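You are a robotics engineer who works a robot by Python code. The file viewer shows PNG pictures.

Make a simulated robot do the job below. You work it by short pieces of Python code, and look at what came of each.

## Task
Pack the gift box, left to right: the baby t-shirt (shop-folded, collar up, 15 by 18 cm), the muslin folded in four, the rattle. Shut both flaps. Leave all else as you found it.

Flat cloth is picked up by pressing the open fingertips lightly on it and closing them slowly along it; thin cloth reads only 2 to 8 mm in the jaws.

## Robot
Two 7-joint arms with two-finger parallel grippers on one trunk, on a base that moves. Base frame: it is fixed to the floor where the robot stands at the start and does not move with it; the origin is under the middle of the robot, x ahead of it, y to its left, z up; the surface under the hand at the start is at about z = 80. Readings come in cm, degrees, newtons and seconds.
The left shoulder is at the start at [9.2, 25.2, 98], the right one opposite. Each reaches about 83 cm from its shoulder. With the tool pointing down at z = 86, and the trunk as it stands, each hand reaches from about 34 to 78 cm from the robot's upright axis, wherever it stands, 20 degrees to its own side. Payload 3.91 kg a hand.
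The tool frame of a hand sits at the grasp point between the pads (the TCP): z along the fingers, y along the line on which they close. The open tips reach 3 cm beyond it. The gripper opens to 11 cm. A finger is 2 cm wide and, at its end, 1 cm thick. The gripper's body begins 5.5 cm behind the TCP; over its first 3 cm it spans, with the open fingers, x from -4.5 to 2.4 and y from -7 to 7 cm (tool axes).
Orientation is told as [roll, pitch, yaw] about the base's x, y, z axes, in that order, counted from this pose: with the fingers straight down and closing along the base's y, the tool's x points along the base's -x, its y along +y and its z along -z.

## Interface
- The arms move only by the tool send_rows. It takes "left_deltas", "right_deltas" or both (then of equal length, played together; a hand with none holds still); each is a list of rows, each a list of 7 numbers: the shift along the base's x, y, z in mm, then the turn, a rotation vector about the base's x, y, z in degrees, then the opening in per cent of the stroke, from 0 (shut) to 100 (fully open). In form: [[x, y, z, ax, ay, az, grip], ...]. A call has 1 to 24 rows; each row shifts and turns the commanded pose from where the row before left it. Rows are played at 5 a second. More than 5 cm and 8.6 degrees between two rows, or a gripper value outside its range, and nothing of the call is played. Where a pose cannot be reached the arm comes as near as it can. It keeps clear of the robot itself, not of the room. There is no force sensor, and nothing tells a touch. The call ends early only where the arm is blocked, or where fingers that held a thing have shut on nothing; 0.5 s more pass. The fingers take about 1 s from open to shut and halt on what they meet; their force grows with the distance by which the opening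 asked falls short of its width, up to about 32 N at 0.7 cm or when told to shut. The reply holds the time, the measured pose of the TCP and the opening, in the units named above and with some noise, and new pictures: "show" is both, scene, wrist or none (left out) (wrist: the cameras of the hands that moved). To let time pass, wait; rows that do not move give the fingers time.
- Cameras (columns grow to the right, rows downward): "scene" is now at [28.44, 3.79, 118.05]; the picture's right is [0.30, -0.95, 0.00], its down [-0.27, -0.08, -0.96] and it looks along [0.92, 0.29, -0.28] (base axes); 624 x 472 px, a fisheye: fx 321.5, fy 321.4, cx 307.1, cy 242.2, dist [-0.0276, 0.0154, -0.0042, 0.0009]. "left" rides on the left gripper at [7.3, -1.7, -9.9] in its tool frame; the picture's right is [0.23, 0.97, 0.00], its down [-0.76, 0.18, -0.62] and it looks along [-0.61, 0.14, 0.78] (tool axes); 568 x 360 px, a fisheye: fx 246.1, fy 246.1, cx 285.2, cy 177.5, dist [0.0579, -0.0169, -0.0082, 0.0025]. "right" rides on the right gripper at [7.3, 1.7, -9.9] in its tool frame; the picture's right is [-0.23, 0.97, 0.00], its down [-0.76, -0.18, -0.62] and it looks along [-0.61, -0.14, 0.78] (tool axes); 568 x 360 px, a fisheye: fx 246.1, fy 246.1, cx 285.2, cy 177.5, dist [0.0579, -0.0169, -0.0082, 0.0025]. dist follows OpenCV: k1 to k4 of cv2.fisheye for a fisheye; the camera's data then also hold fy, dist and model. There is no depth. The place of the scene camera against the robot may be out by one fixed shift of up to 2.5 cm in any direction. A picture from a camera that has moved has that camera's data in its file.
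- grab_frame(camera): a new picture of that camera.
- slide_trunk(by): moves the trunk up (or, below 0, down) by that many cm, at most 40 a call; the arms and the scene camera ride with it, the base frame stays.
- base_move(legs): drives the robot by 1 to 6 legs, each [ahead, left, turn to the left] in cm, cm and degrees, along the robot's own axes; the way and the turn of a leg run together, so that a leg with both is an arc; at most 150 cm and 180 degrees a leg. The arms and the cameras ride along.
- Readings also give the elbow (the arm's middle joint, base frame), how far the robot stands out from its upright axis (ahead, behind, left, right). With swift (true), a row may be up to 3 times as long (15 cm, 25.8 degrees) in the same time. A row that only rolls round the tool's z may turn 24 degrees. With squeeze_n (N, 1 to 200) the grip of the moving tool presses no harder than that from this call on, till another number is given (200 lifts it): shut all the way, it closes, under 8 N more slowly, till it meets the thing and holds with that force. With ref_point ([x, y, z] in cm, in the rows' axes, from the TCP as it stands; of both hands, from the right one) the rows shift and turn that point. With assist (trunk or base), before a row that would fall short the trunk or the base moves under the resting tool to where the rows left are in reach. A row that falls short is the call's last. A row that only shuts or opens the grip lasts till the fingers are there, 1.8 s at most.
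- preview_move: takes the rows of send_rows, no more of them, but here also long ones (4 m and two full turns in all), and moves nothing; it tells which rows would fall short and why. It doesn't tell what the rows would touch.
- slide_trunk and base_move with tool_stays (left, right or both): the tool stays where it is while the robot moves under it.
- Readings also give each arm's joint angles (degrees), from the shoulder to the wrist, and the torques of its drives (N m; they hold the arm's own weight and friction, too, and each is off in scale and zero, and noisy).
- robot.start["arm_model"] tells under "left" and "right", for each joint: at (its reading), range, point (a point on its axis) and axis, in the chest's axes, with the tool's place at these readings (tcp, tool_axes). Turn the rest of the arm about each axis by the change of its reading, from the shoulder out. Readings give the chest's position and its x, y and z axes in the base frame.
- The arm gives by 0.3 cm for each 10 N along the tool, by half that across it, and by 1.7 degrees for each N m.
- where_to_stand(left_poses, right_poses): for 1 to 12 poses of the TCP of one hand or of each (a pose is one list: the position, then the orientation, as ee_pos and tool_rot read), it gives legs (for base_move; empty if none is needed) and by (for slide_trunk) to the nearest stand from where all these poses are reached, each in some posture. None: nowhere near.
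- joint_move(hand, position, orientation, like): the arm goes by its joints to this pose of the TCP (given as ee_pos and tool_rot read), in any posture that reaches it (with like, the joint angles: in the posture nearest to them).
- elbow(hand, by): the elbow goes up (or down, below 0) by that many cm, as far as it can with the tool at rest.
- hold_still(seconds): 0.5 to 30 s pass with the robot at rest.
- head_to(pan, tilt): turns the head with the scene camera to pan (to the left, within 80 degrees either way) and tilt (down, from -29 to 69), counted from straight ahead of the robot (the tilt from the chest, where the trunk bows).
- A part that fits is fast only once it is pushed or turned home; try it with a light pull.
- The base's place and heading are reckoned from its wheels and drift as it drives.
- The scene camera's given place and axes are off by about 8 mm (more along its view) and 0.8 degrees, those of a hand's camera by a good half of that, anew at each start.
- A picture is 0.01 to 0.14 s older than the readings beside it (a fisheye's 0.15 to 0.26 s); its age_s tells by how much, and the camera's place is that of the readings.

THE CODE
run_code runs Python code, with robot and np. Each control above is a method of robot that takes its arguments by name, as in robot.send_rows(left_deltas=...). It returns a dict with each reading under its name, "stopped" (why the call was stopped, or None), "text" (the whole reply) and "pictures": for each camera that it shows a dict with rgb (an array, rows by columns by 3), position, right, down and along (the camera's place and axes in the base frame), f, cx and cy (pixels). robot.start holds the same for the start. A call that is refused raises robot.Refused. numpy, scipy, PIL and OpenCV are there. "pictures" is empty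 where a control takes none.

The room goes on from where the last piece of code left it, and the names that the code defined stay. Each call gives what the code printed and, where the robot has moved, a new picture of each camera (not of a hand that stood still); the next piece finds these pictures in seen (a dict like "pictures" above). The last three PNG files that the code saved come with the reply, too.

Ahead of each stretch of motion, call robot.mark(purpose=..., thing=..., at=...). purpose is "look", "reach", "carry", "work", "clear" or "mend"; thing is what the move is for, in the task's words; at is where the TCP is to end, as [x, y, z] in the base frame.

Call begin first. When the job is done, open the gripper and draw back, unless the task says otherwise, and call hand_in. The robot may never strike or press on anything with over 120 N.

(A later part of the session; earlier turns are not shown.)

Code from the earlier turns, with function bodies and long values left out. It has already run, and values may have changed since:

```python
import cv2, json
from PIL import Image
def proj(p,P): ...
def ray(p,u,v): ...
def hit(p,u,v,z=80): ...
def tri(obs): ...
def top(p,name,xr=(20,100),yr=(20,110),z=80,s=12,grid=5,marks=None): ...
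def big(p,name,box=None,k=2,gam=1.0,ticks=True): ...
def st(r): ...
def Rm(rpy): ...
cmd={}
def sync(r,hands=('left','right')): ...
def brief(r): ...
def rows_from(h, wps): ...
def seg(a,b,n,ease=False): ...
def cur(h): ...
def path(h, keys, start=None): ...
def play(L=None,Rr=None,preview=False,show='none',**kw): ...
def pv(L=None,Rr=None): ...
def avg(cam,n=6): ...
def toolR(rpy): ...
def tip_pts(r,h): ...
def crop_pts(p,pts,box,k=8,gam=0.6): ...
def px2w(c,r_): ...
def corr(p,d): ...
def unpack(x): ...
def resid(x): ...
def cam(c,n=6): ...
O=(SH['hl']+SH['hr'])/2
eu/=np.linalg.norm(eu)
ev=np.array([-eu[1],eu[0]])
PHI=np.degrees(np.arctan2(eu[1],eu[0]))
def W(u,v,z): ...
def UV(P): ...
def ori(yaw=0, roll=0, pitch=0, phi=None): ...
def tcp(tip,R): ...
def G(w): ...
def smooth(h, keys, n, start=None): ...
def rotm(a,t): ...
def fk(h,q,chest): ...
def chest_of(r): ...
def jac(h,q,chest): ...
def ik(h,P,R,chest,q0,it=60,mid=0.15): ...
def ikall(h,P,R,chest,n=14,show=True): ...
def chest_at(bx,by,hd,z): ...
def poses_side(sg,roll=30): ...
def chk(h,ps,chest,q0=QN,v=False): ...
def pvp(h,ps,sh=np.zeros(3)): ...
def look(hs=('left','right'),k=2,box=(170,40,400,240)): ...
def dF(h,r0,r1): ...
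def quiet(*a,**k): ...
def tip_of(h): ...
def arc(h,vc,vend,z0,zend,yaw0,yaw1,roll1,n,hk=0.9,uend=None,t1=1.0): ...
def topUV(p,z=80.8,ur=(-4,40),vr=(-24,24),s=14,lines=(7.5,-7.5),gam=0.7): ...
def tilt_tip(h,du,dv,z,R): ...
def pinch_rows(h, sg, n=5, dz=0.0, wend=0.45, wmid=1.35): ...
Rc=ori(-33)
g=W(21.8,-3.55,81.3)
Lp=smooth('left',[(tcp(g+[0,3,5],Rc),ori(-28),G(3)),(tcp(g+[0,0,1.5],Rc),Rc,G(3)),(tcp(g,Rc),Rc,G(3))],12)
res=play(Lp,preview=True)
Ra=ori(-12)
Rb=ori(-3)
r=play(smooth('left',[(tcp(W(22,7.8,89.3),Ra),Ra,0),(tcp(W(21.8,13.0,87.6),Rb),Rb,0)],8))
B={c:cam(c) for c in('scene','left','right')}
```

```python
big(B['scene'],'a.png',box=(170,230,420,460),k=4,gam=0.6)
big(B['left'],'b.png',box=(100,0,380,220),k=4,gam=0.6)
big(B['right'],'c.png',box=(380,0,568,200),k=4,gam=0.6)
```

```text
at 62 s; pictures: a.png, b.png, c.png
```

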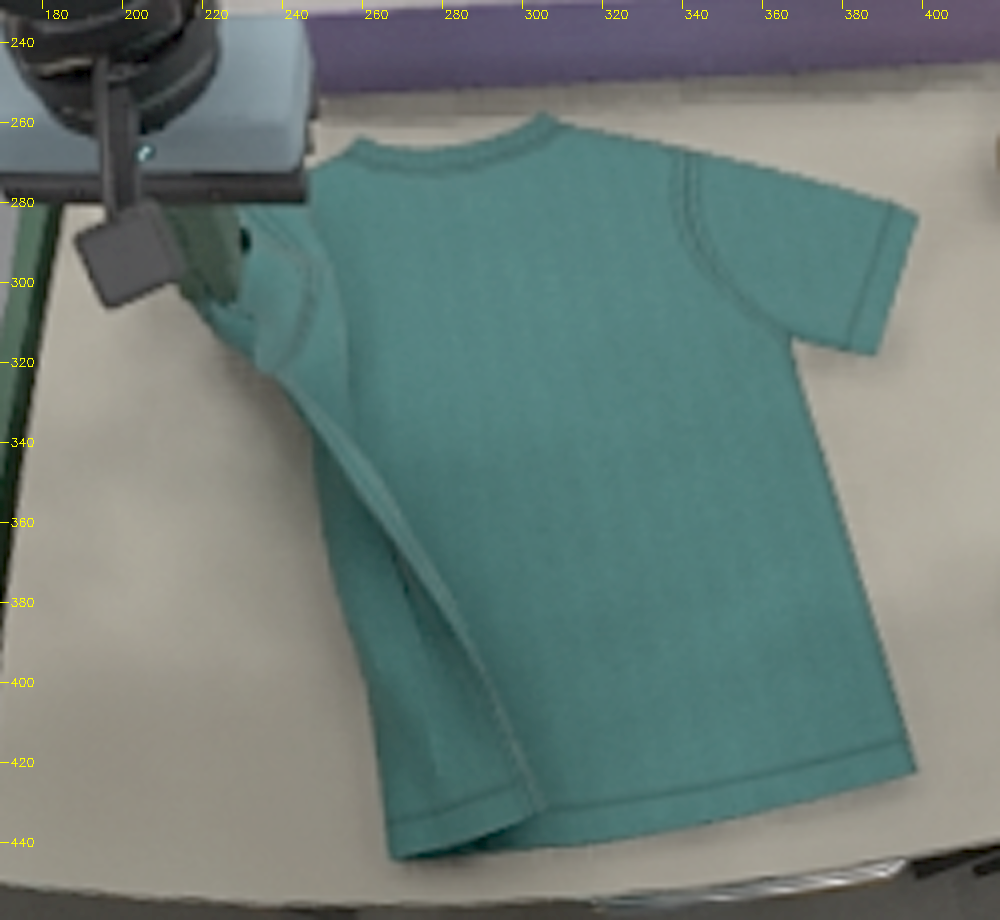

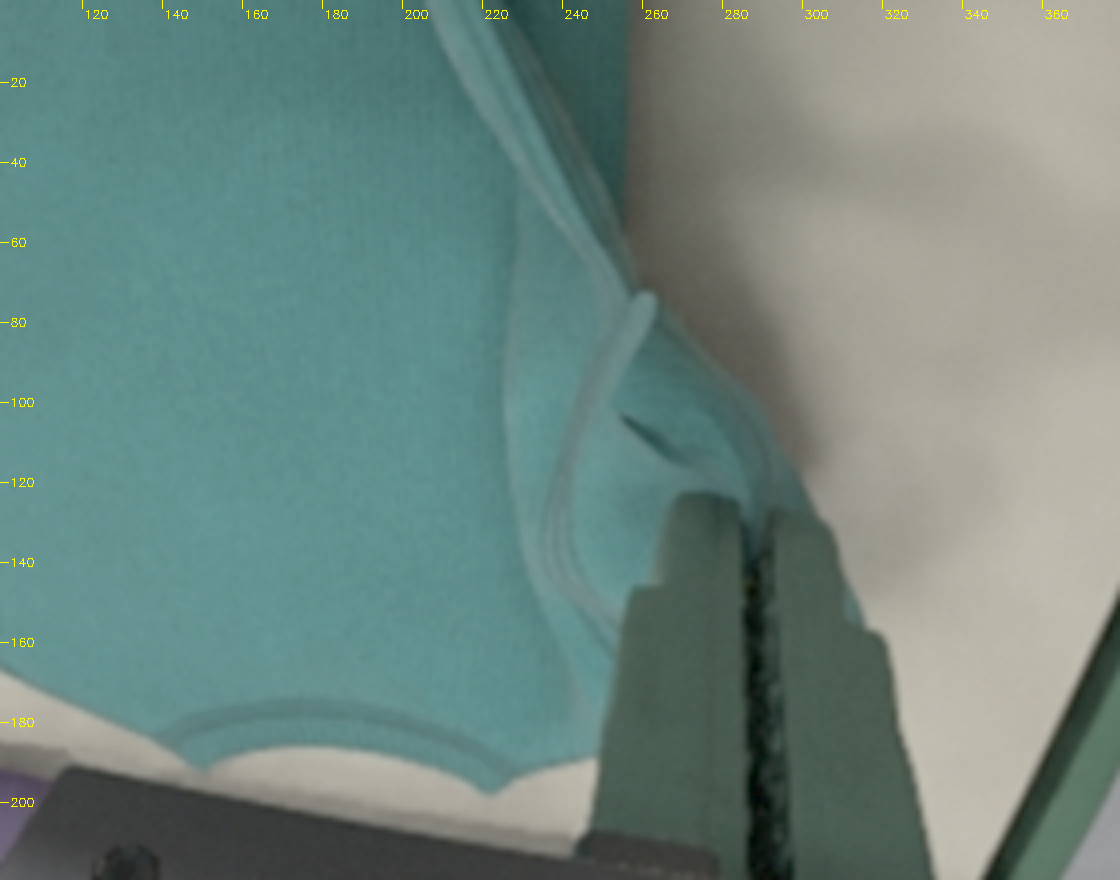

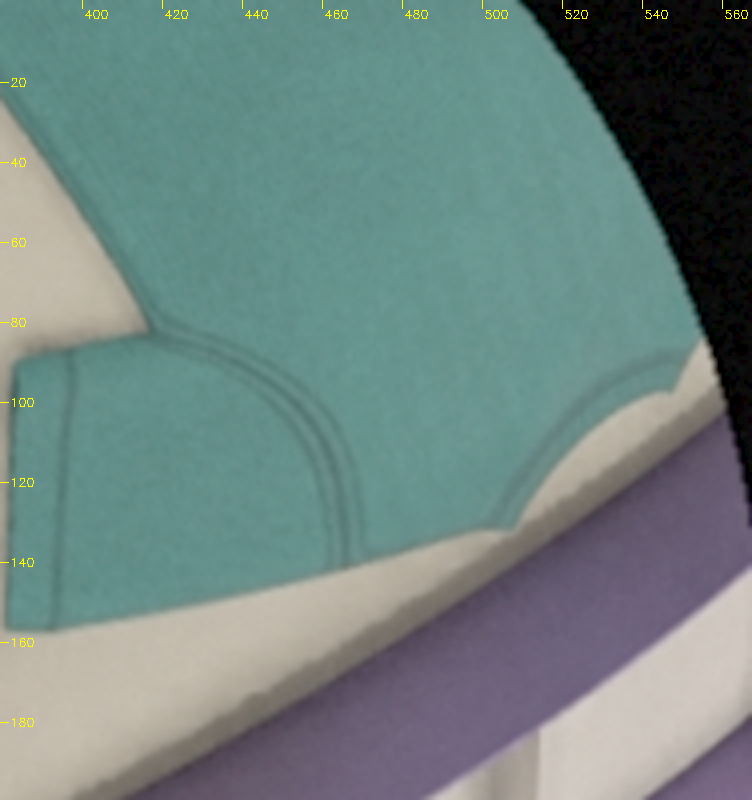

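```python
robot.mark(purpose="work",thing="the baby t-shirt: fold the left side in",at=tcp(W(22.2,1.4,81.7),ori(-24)).tolist())
ks=[(21.9,9.6,88.5,-8),(22.1,5.2,86.4,-17),(22.2,2.5,83.6,-22),(22.2,1.5,81.9,-24)]
r=play(smooth('left',[(tcp(W(*k[:3]),ori(k[3])),ori(k[3]),0) for k in ks],14))
B={c:cam(c) for c in('scene','left','right')}
Image.fromarray(np.hstack([topUV(B[c],z=80.8,vr=(-16,18),s=15) for c in('scene','left','right')])).save('a.png')
big(B['left'],'b.png',box=(150,0,480,240),k=3,gam=0.6)
```

```text
t 64.7 stopped None {'robot x, y, heading': [3.01, 86.07, 0.2], 'chest position': [7.33, 86.36, 116.53], 'head pan, tilt': [0.1, 47.9]}
  left [53.23, 88.91, 84.97] [0.0, 0.0, -20.9] w 0.3 q [107.6, 13.7, -100.4, 85.8, 83.7, -77.5, 52.3] elb [41.81, 116.7, 110.99]
  right [46.99, 63.96, 94.03] [0.0, -0.2, -21.9] w 3.48 q [122.8, 50.9, -104.5, 118.6, 90.3, -80.4, 89.1] elb [32.4, 37.21, 118.21]
  * left joints allow a turn about the tool's z of [220.0, -120.0]
at 65 s; pictures: scene, left, a.png, b.png
```

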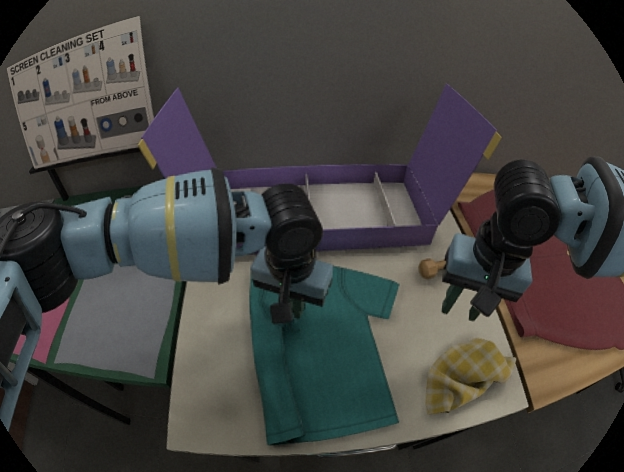

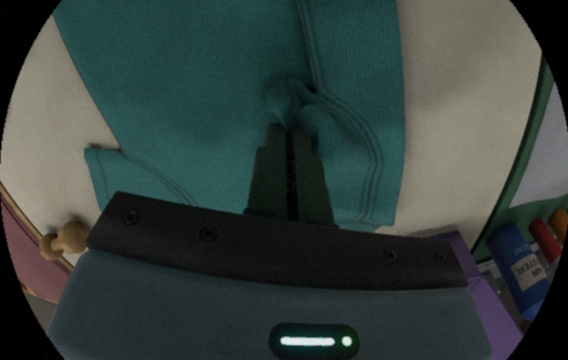

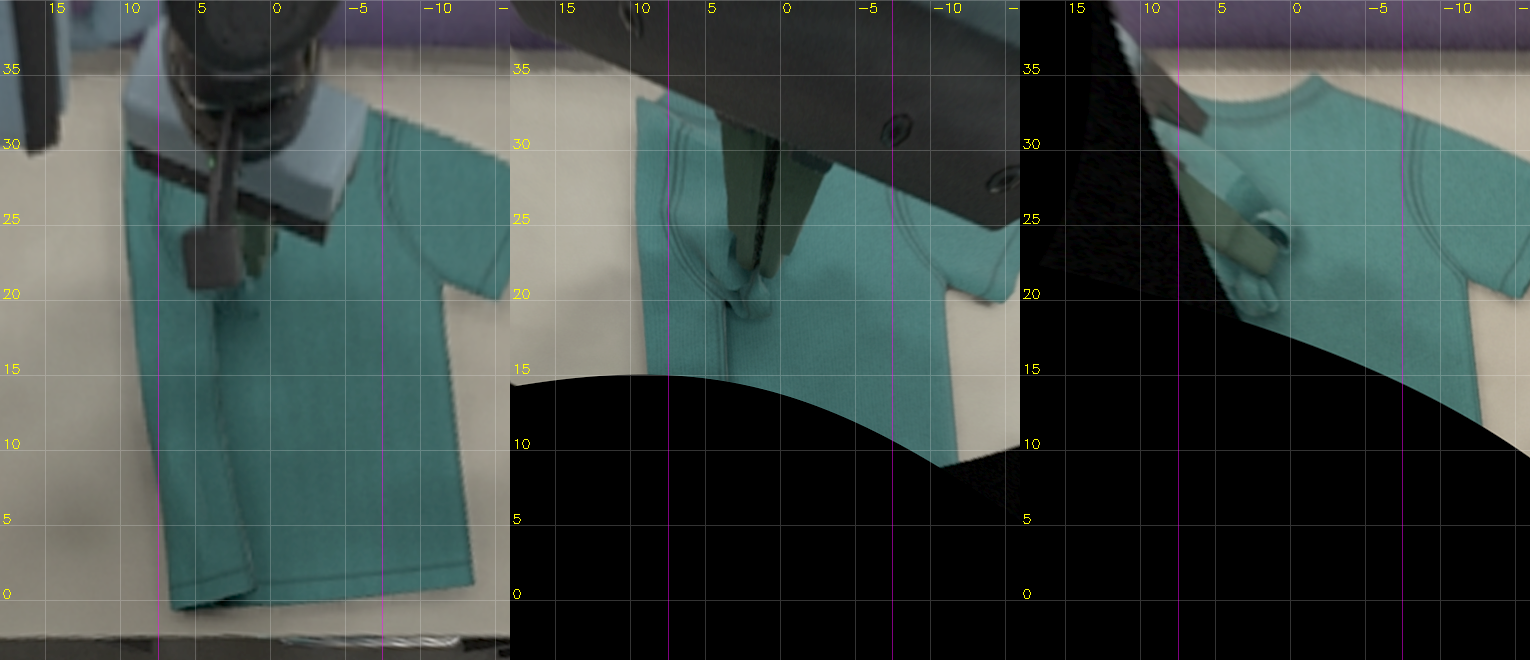

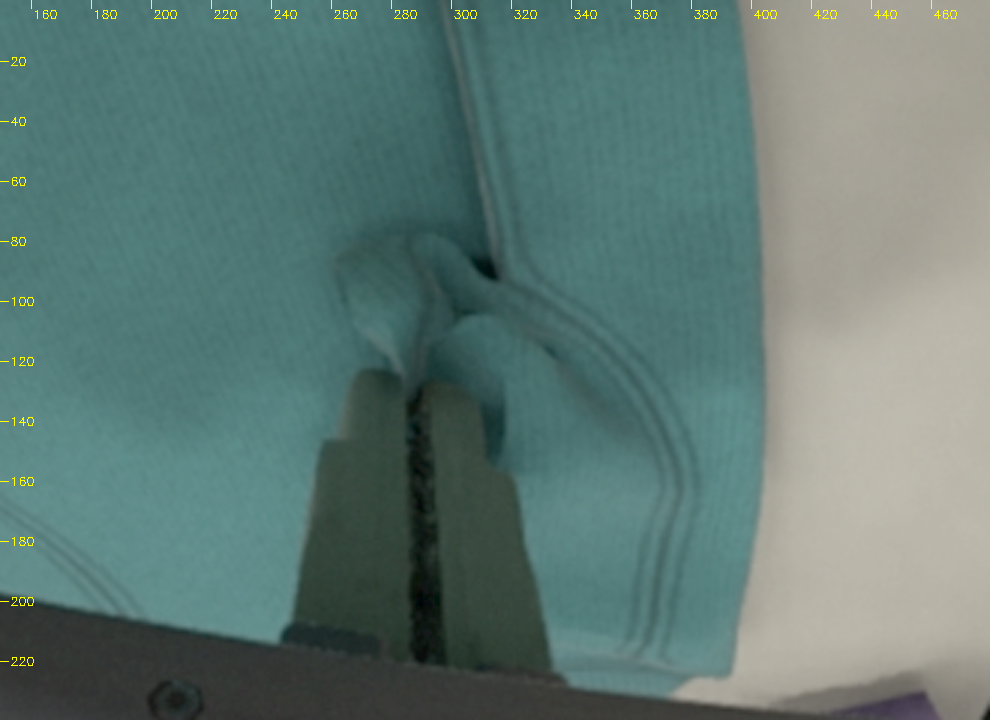

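```python
R_=ori(-24)
Lp=path('left',[(tcp(W(21.7,0.5,81.8),R_),None,0,2),(tcp(W(21.4,-0.2,81.9),R_),None,G(1.6),1),(tcp(W(21.0,-1.2,82.2),R_),None,G(3),2),(tcp(W(20.5,-2,85),R_),None,G(3),2)])
Lp+=smooth('left',[(tcp(W(14,2,91),ori(-10)),ori(-10),G(3)),(tcp(W(6,10,93),ori(3)),ori(3),G(3))],7,start=Lp[-1])
robot.mark(purpose="clear",thing="the baby t-shirt's left sleeve",at=Lp[-1][0].tolist())
res=play(Lp,preview=True); print(res['text'])
if 'every row' in res['text']:
    r=play(Lp)
    B={c:cam(c) for c in('scene','left','right')}
    Image.fromarray(np.hstack([topUV(B[c],z=80.6,vr=(-22,14),s=15) for c in('scene','left','right')])).save('a.png')
```

```text
every row is in reach
t 68.1 stopped None {'robot x, y, heading': [3.01, 86.07, 0.2], 'chest position': [7.38, 86.33, 116.39], 'head pan, tilt': [0.1, 47.9]}
  left [36.53, 96.59, 96.1] [-0.4, -0.3, 5.7] w 3.05 q [119.1, 33.3, -95.0, 133.1, 90.3, -85.4, 105.2] elb [38.5, 127.41, 117.38]
  right [47.0, 63.95, 94.04] [0.0, -0.2, -21.9] w 3.48 q [123.1, 51.0, -104.3, 118.7, 90.5, -80.6, 89.2] elb [32.4, 37.24, 118.11]
  * left joints allow a turn about the tool's z of [270.0, -60.0]
at 68 s; pictures: scene, left, a.png
```

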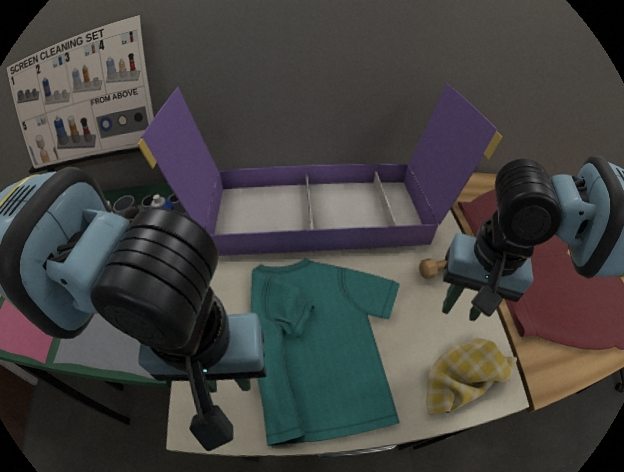

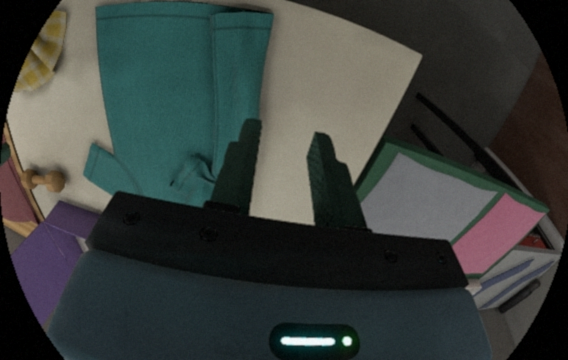

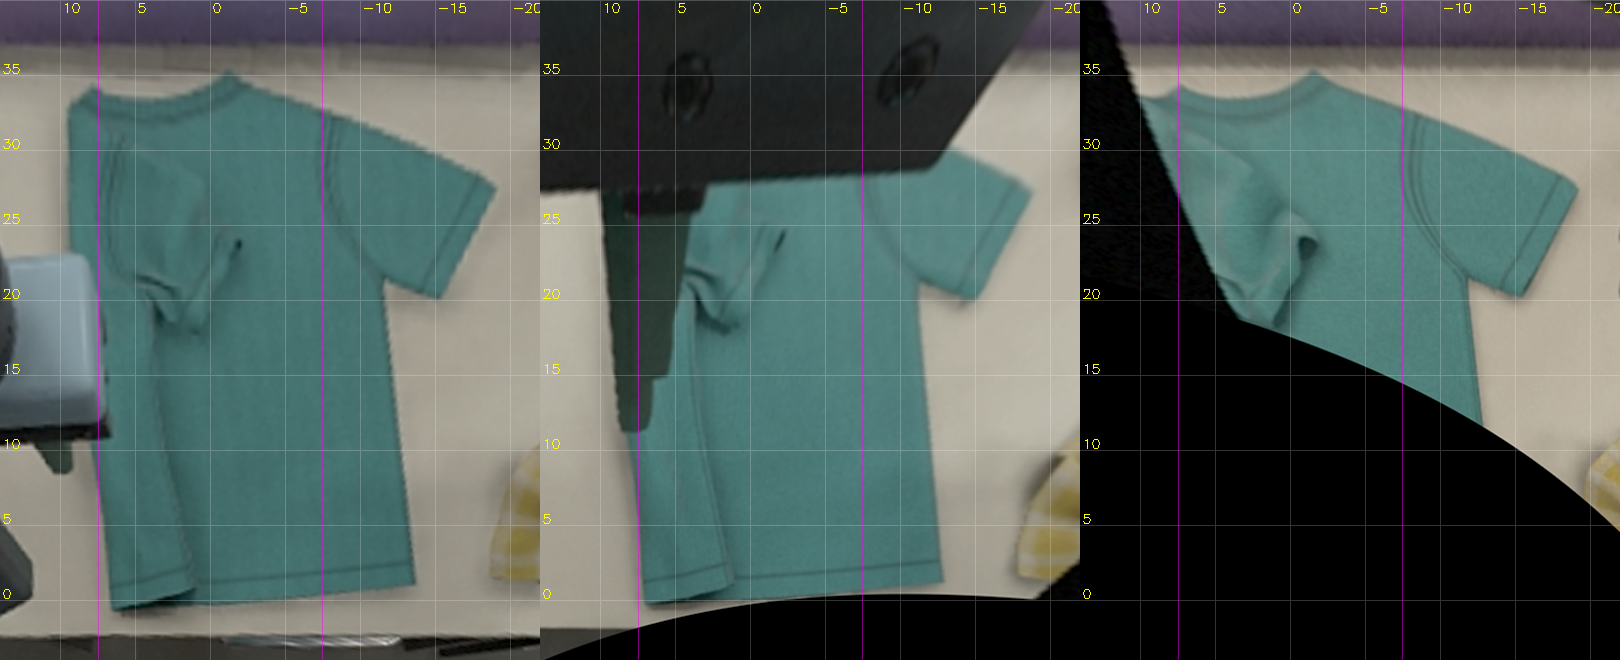

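```python
def reframe(u0,v0,dphi):
    global O,eu,ev,PHI
    O=O+u0*eu+v0*ev; PHI+=dphi; a=np.radians(PHI); eu=np.array([np.cos(a),np.sin(a)]); ev=np.array([-eu[1],eu[0]])
reframe(-0.15,0.15,5.3); print(O,PHI)
RRs=ori(-32.4); RLs=ori(0)
gR=W(23.8,-17.3,81.6); gL=W(2,-11.5,81.8)
Rp=smooth('right',[(tcp(gR+[-1,-1,4],RRs),RRs,G(3.5)),(tcp(gR,RRs),RRs,G(3.5))],12)
Lp=smooth('left',[(tcp(gL+[0.5,3,5],RLs),RLs,G(2.8)),(tcp(gL,RLs),RLs,G(2.8))],12)
res=play(Lp,Rp,preview=True); print(res['text'])
if 'every row' in res['text']:
    robot.mark(purpose="reach",thing="the baby t-shirt's right sleeve and hem corner",at=tcp(gR,RRs).tolist())
    r=play(Lp,Rp)
    B=look(k=3)
    def tipmarks(im,h,ur,vr,s):
        for P_ in tip_pts(r,h):
            u,v=UV(P_); cv2.drawMarker(im,(int((vr[1]-v)*s),int((ur[1]-u)*s)),(255,0,255),cv2.MARKER_CROSS,8,1)
        return im
    Image.fromarray(np.hstack([tipmarks(topUV(B['left'],80.5,(-4,12),(-20,-4),40),'left',(-4,12),(-20,-4),40),tipmarks(topUV(B['right'],80.5,(15,31),(-25,-9),40),'right',(15,31),(-25,-9),40)])).save('a.png')
```

```text
[31.   86.44] 8.482524774855555
every row is in reach
t 70.9 stopped None {'robot x, y, heading': [3.01, 86.07, 0.2], 'chest position': [7.36, 86.34, 116.42], 'head pan, tilt': [0.1, 47.9]}
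  left [34.63, 75.29, 84.88] [-0.1, -0.3, 8.4] w 2.75 q [106.8, -7.0, -103.7, 100.0, 79.3, -79.1, 117.2] elb [41.39, 104.69, 110.21]
  right [57.06, 72.82, 84.64] [-0.2, -0.2, -24.0] w 3.48 q [111.1, 27.0, -105.0, 86.9, 87.2, -73.3, 84.9] elb [40.08, 48.7, 112.69]
  * left joints allow a turn about the tool's z of [290.0, -70.0]
  * right joints allow a turn about the tool's z of [80.0, -250.0]
at 71 s; pictures: scene, right, left, h.png, a.png
```

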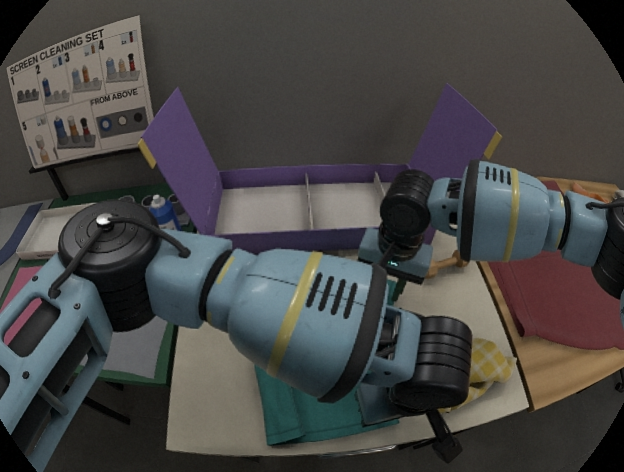

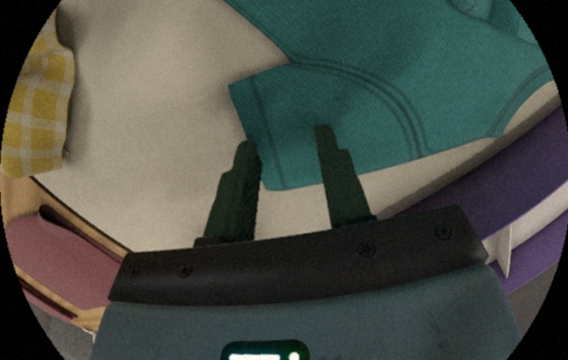

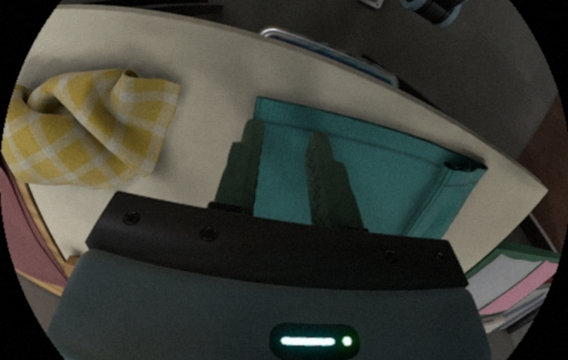

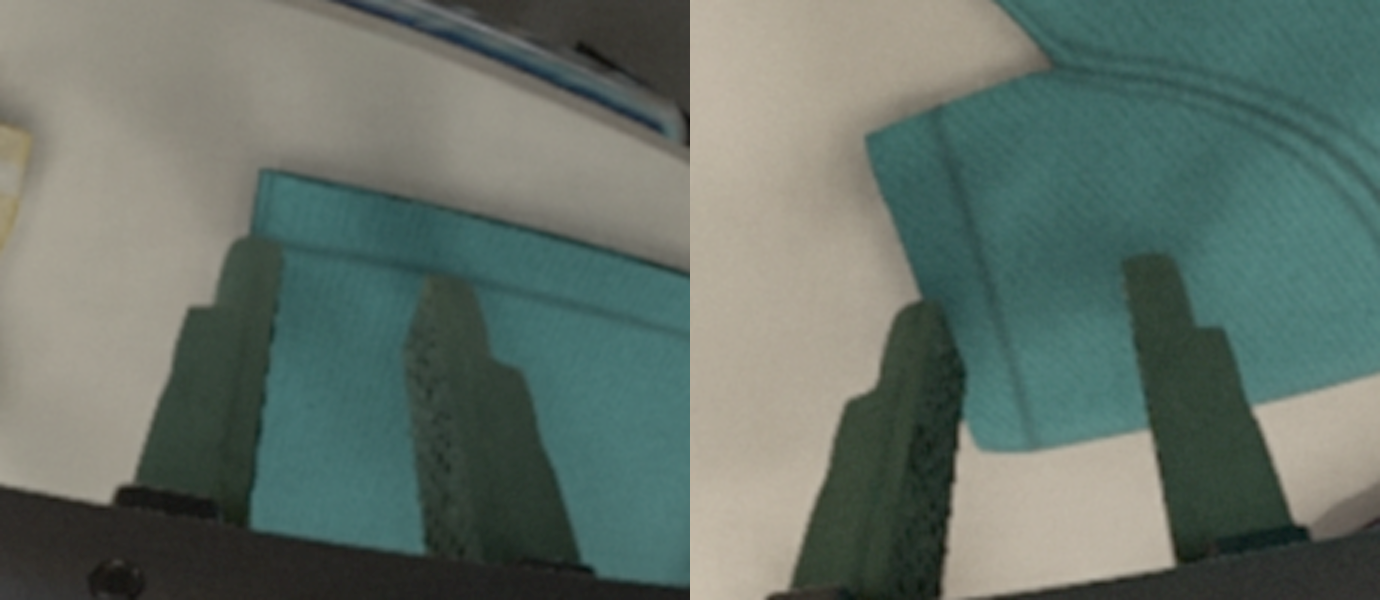

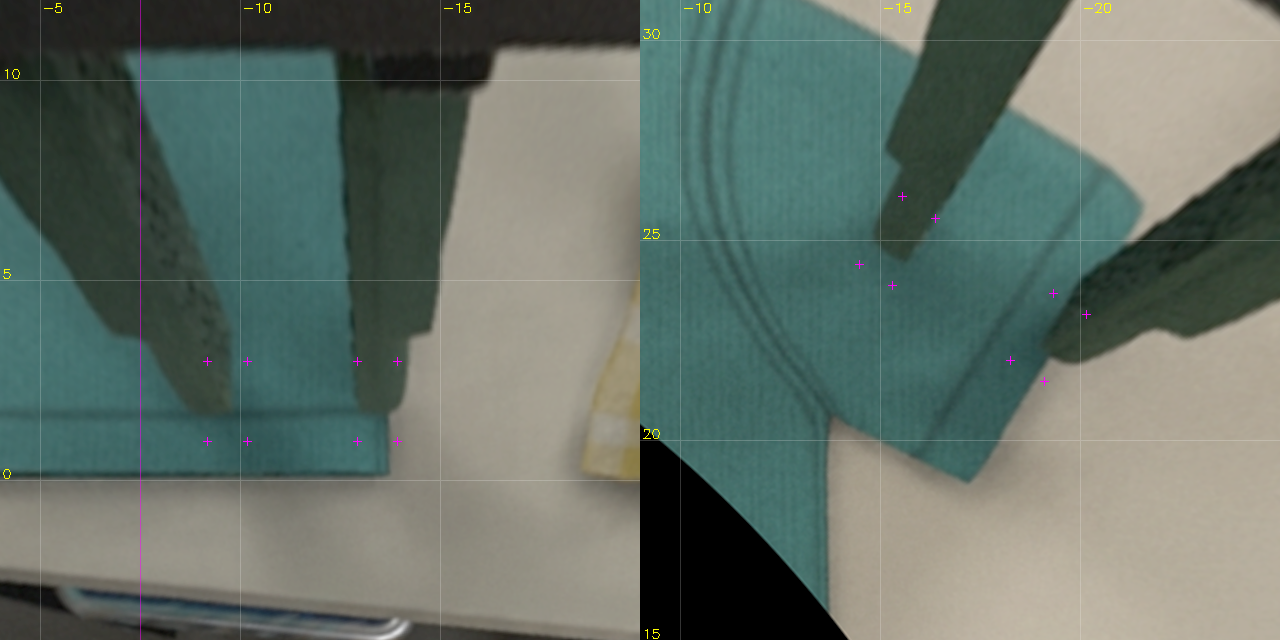

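```python
def touch(tg,z0,step=0.28,nmax=5,thr=3.5,lag=0.16):
    # tg: hand -> (xy, R); lowers the tips from z0[hand] until a light touch shows
    zz=dict(z0); done={}
    def go(n): return quiet(*[path(h,[(tcp(np.r_[tg[h][0][:2],zz[h]],tg[h][1]),tg[h][1],None,n)]) if h in tg else None for h in('left','right')])
    ra=go(2)
    for i in range(nmax):
        for h in zz:
            if h not in done: zz[h]-=step
        r=go(1)
        for h in zz:
            F_,dt=dF(h,ra,r); off=r[h+'_ee_pos'][2]-cmd[h]['p'][2]; print(h,round(zz[h],2),round(off,2),F_)
            if F_[2]>thr or (off>lag+0.1 and F_[2]>2): done[h]=1
        if len(done)==len(zz): break
    return r,len(done)==len(zz)
gL=W(2,-11.75,0); gR=W(23.7,-17.4,0)
r,ok=touch({'left':(gL,RLs),'right':(gR,RRs)},{'left':81.0,'right':80.85})
if ok:
    robot.mark(purpose="work",thing="the baby t-shirt: fold the right side in",at=tcp(W(24.7,-2,82.8),ori(32.4,-20)).tolist())
    r=play(pinch_rows('left',-1,n=4),pinch_rows('right',-1,n=4))
B={c:cam(c) for c in('scene',)}; B.update(look(k=3))
Image.fromarray(np.hstack([topUV(B[c],z=80.6,vr=(-22,14),s=15) for c in('scene','left','right')])).save('a.png')
```

```text
left 80.72 0.11 [ 0.1  0.2 -0.5]
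right 80.57 0.03 [-0.2  0.1 -0.3]
left 80.44 0.14 [ 0.  -0.8 -0.2]
right 80.29 0.12 [-1.1 -0.3  1.9]
left 80.16 0.37 [ 0.9 -0.1  4.8]
right 80.01 0.35 [-1.5 -1.3  6.6]
t 74.7 stopped None {'robot x, y, heading': [3.01, 86.07, 0.2], 'chest position': [7.31, 86.34, 116.36], 'head pan, tilt': [0.1, 47.9]}
  left [34.49, 76.12, 83.52] [-0.2, -0.2, 8.2] w 0.4 q [105.5, -5.7, -104.9, 100.9, 77.6, -78.2, 117.2] elb [41.4, 105.51, 109.31]
  right [57.62, 74.03, 83.34] [0.0, -0.1, -23.8] w 0.42 q [110.1, 24.3, -105.7, 83.4, 87.4, -71.9, 84.2] elb [40.61, 50.2, 111.98]
  * left joints allow a turn about the tool's z of [290.0, -70.0]
  * right joints allow a turn about the tool's z of [90.0, -250.0]
at 75 s; pictures: scene, right, left, h.png, a.png
```

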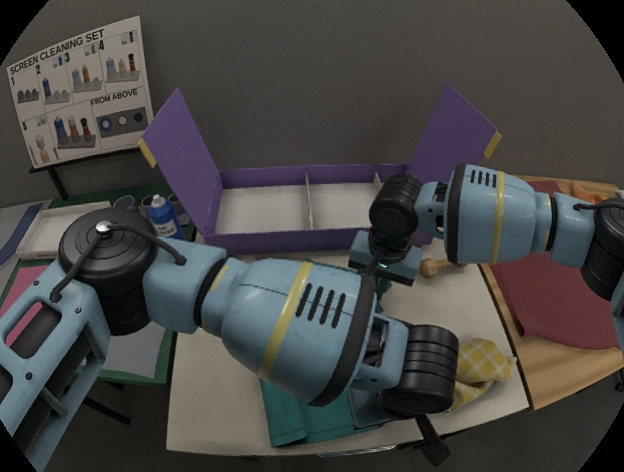

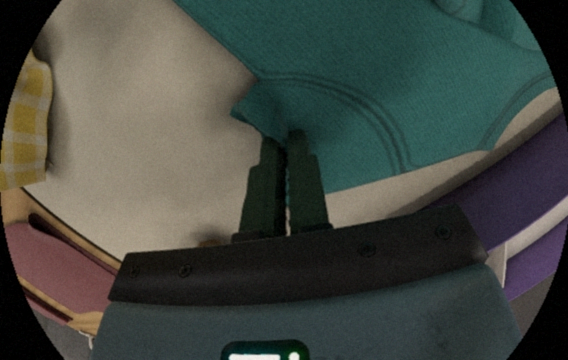

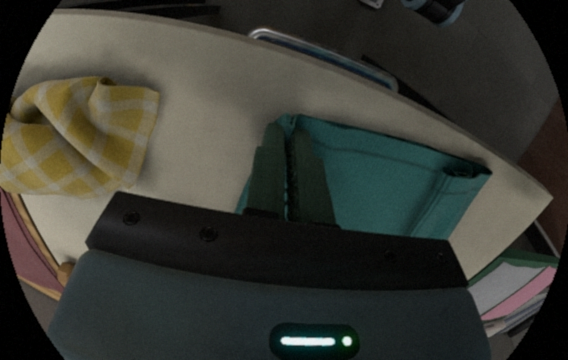

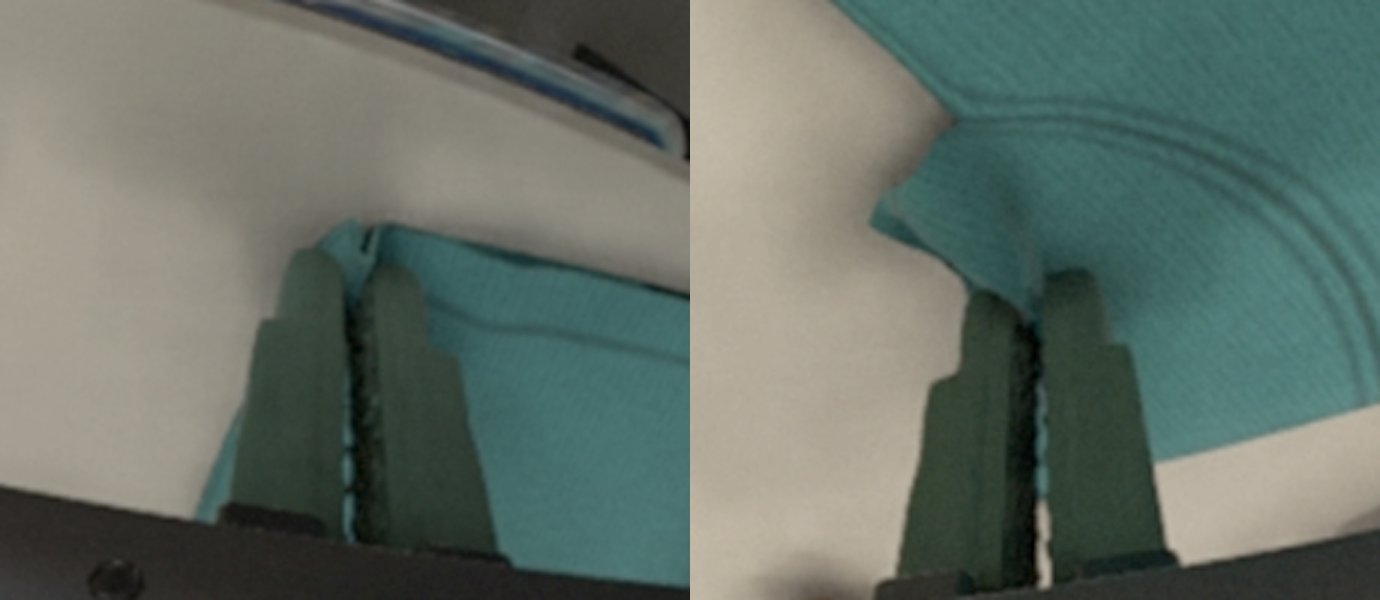

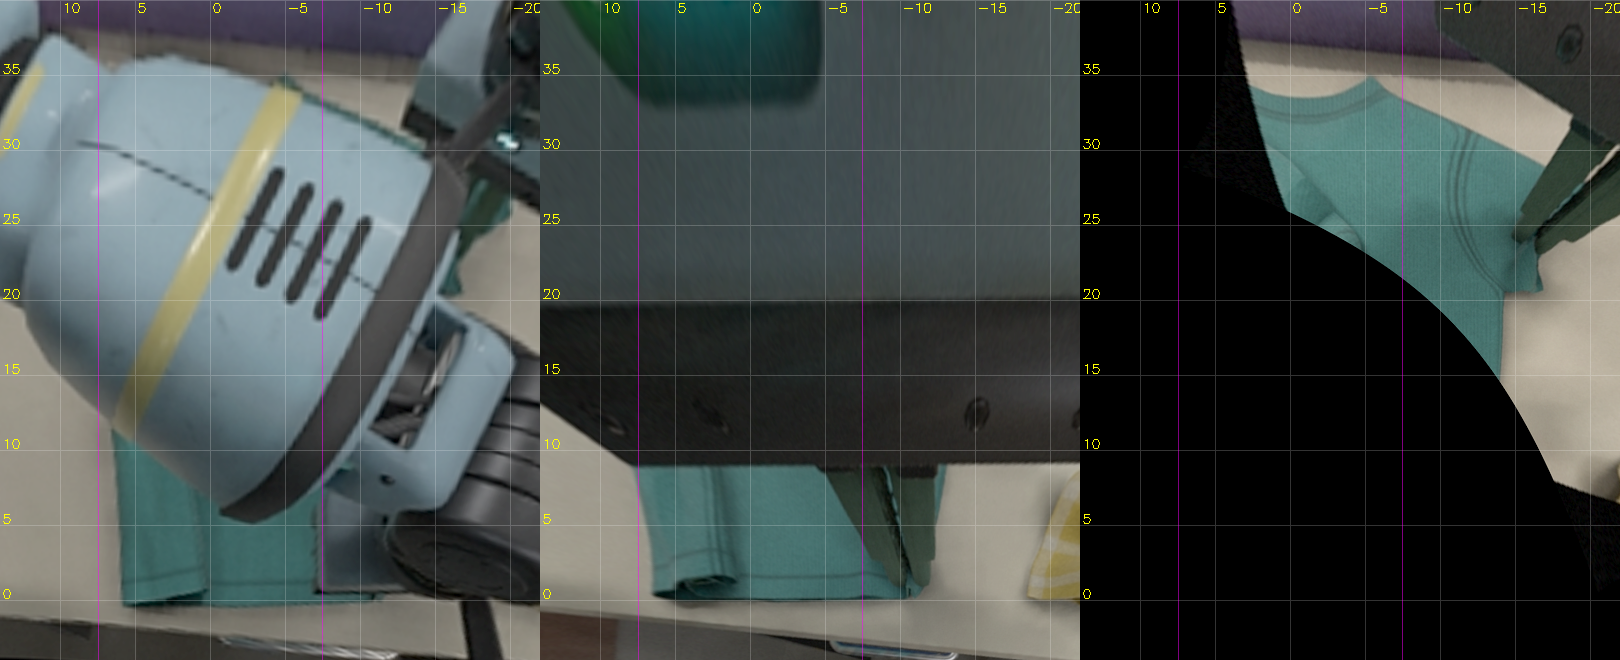

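```python
print(UV(tip_of('left')),UV(tip_of('right')))
Rp=arc('right',-8.4,-3.3,80.35,83.2,-32.4,32.4,-22,18,hk=0.80)
Lp=arc('left',-8.3,-6.4,80.5,82.1,0,0,-25,18,hk=0.7)
res=play(Lp,Rp,preview=True); print(res['text'])
def views(z=80.8,vr=(-18,14),s=16,ur=(-4,40),lines=(7.5,-7.5)):
    global B
    B={c:cam(c) for c in('scene',)}; B.update(look(k=2,box=(110,0,450,260)))
    Image.fromarray(np.hstack([topUV(B[c],z=z,vr=vr,ur=ur,s=s,lines=lines) for c in('scene','left','right')])).save('a.png')
if 'every row' in res['text']:
    r=play(Lp,Rp); views()
```

```text
[  2.   -10.58] [ 24.52 -16.11]
every row is in reach
t 80.7 stopped None {'robot x, y, heading': [3.01, 86.07, 0.2], 'chest position': [7.37, 86.36, 116.45], 'head pan, tilt': [0.1, 47.9]}
  left [33.69, 81.59, 84.9] [-25.1, -0.2, 8.3] w 0.38 q [101.8, 17.4, -105.4, 125.3, 54.5, -60.5, 123.8] elb [40.7, 118.8, 107.51]
  right [55.51, 87.9, 86.05] [-19.0, 11.4, 39.0] w 0.4 q [112.5, -7.6, -110.2, 63.3, 86.6, -90.7, 31.1] elb [41.81, 68.51, 113.19]
  * left joints allow a turn about the tool's z of [180.0, -110.0]
  * right joints allow a turn about the tool's z of [140.0, -200.0]
at 81 s; pictures: scene, right, left, h.png, a.png
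```

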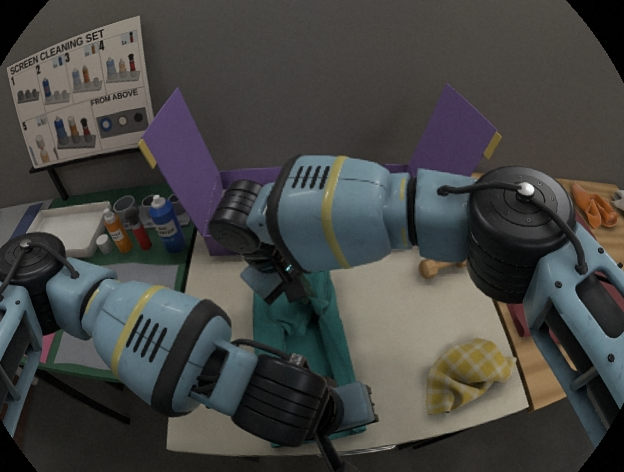

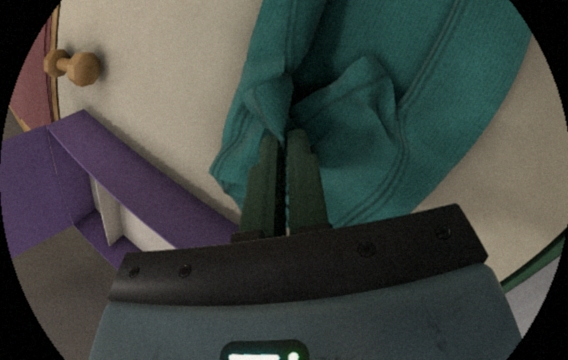

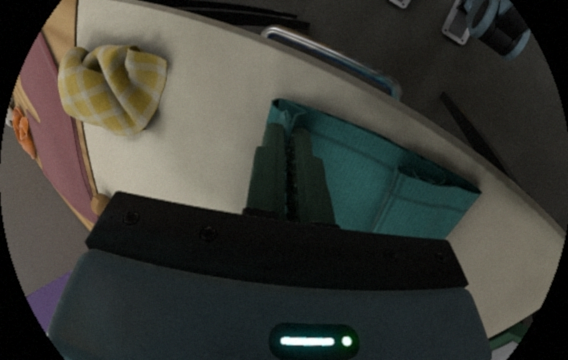

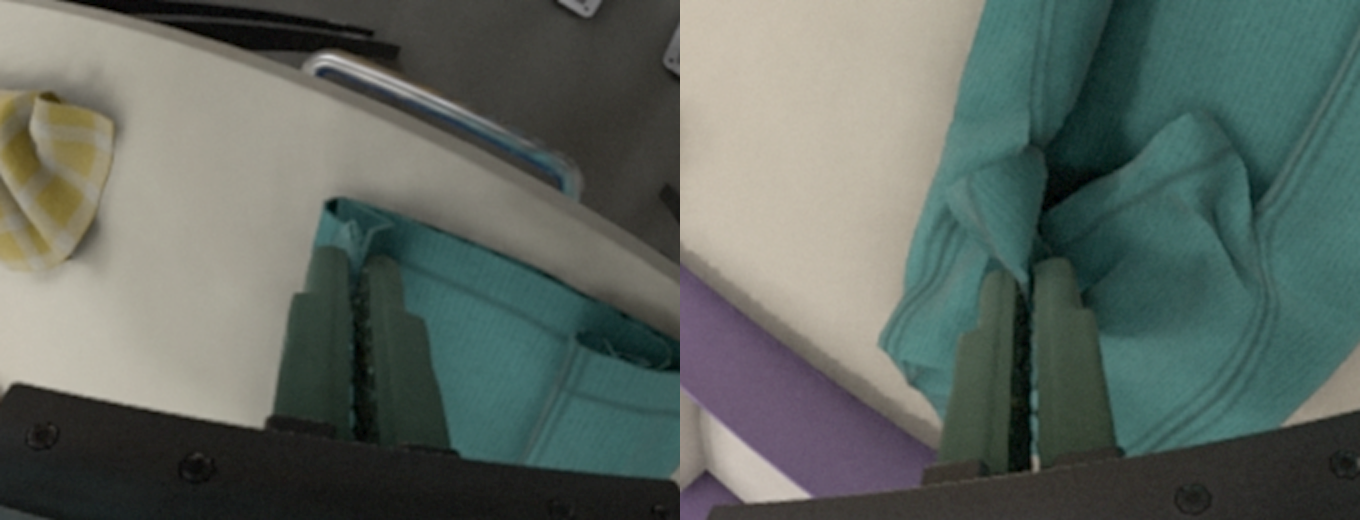

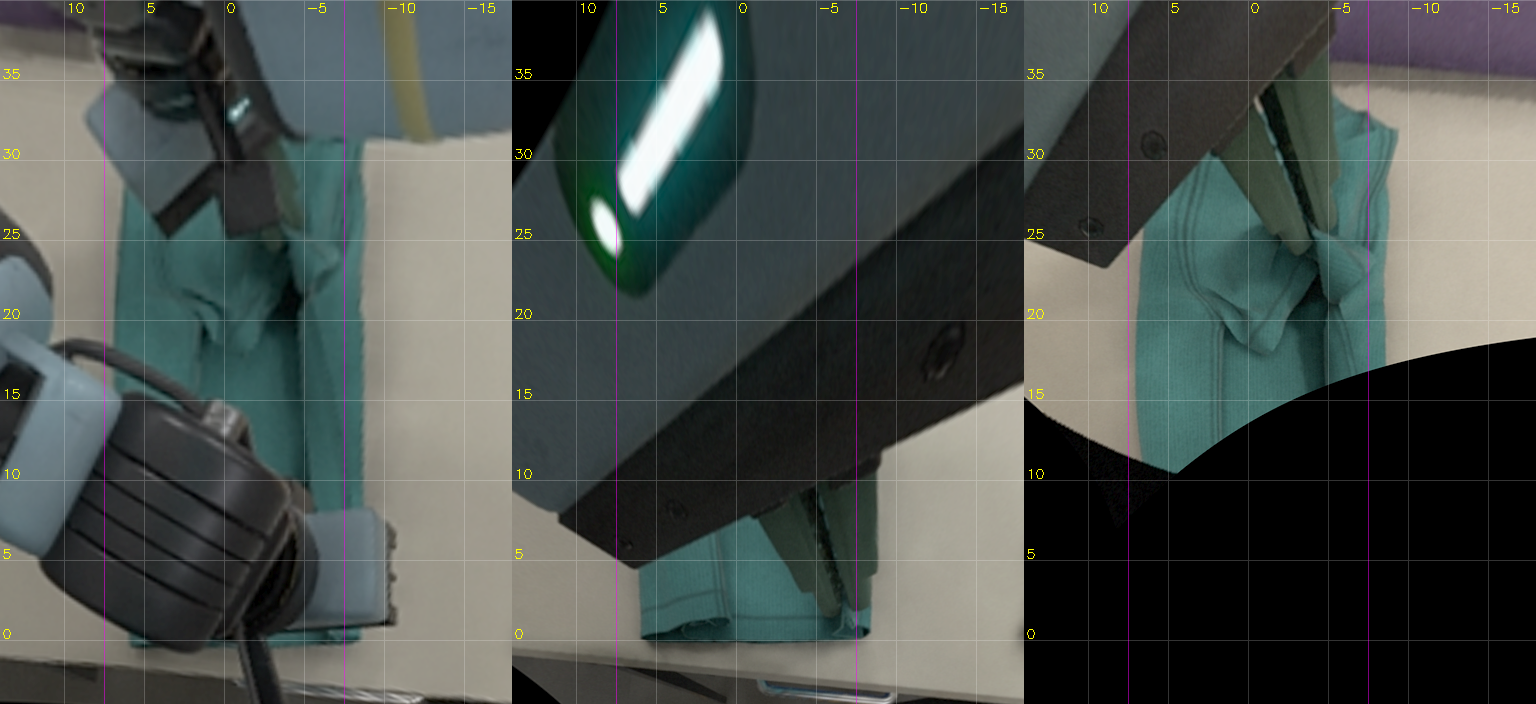

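```python
def tp(u,v,z,R): return tcp(W(u,v,z),R)
Ra=ori(32.4,-22); Rb=ori(32.4,-10); Rc=ori(32.4,0); La=ori(0,-25); Lb=ori(0,-12); Lc=ori(0,0)
Rp=path('right',[(tp(24.3,-2.3,83.0,Ra),Ra,0,3),(tp(24.0,-1.8,83.0,Rb),Rb,G(1.4),1),(tp(23.3,-0.5,83.0,Rc),Rc,G(3.5),3),(tp(22.2,2.0,83.0,Rc),Rc,None,4)])
Lp=path('left',[(tp(2,-5.9,81.9,La),La,0,3),(tp(2,-5.4,82.0,Lb),Lb,G(1.4),1),(tp(2,-4.1,82.1,Lc),Lc,G(3.5),3),(tp(2,-2.6,82.6,Lc),Lc,None,4)])
res=play(Lp,Rp,preview=True); print(res['text'])
if 'every row' in res['text']:
    r=play(Lp,Rp); views()
```

```text
every row is in reach
Traceback (most recent call last):
  File "code36", line 8, in <module>
    r=play(Lp,Rp); views()
  File "code5", line 49, in play
    res=robot.send_rows(**{h+'_deltas':rows[h][i:i+24] for h in W},show=show,**kw)
Refused: row 4 steps farther than a row can; nothing moved
at 81 s; pictures: scene
```

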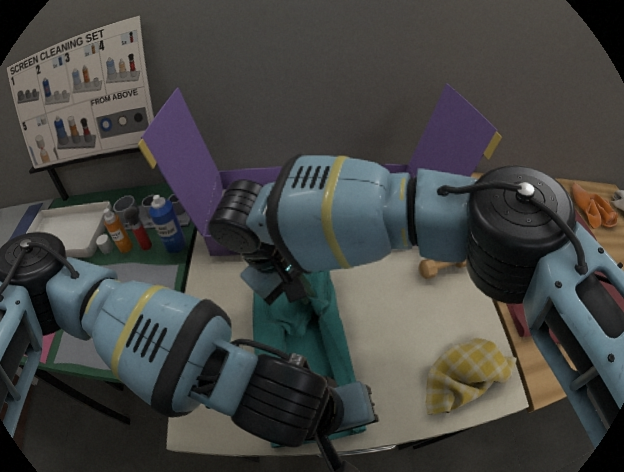

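```python
def okrows(L,Rr):
    for h,w in(('left',L),('right',Rr)):
        if w:
            a=np.array(rows_from(h,w)); d=np.linalg.norm(a[:,:3],axis=1).max(); t=np.linalg.norm(a[:,3:6],axis=1).max()
            if d>50 or t>8.6: print('too long',h,d,t); return False
    return True
def go(L=None,Rr=None,**kw):
    n=max(len(L or []),len(Rr or []))
    if not okrows(L,Rr): return None
    k=max(1,int(np.ceil(n/24)))
    thin=lambda w: None if not w else (list(w)+[w[-1]]*(n-len(w)))[::-1][::k][::-1]
    res=play(thin(L),thin(Rr),preview=True)
    if 'every row' not in res['text']: print(res['text']); return None
    return play(L,Rr,**kw)
Rb=ori(32.4,-16); Lb=ori(0,-18)
Rp=path('right',[(tp(24.3,-2.3,83.0,Ra),Ra,0,3),(tp(24.0,-1.8,83.0,Rb),Rb,G(1.4),1),(tp(23.3,-0.5,83.0,Rc),Rc,G(3.5),3),(tp(22.2,2.0,83.0,Rc),Rc,None,4)])
Lp=path('left',[(tp(2,-5.9,81.9,La),La,0,3),(tp(2,-5.4,82.0,Lb),Lb,G(1.4),1),(tp(2,-4.1,82.1,Lc),Lc,G(3.5),3),(tp(2,-2.6,82.6,Lc),Lc,None,4)])
res=go(Lp,Rp)
if res: r=res; views()
```

```text
t 83.5 stopped None {'robot x, y, heading': [3.01, 86.07, 0.2], 'chest position': [7.39, 86.35, 116.31], 'head pan, tilt': [0.1, 47.9]}
  left [33.31, 84.13, 85.58] [-0.2, -0.3, 8.4] w 3.45 q [109.4, 7.0, -105.7, 118.3, 76.7, -78.4, 121.7] elb [42.3, 112.91, 111.43]
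  right [52.62, 91.65, 86.04] [-0.1, 0.0, 41.1] w 3.48 q [111.1, 1.2, -103.4, 76.4, 89.2, -76.1, 35.0] elb [42.49, 63.5, 112.51]
  * left joints allow a turn about the tool's z of [290.0, -50.0]
  * right joints allow a turn about the tool's z of [130.0, -200.0]
at 84 s; pictures: scene, right, left, h.png, a.png
```

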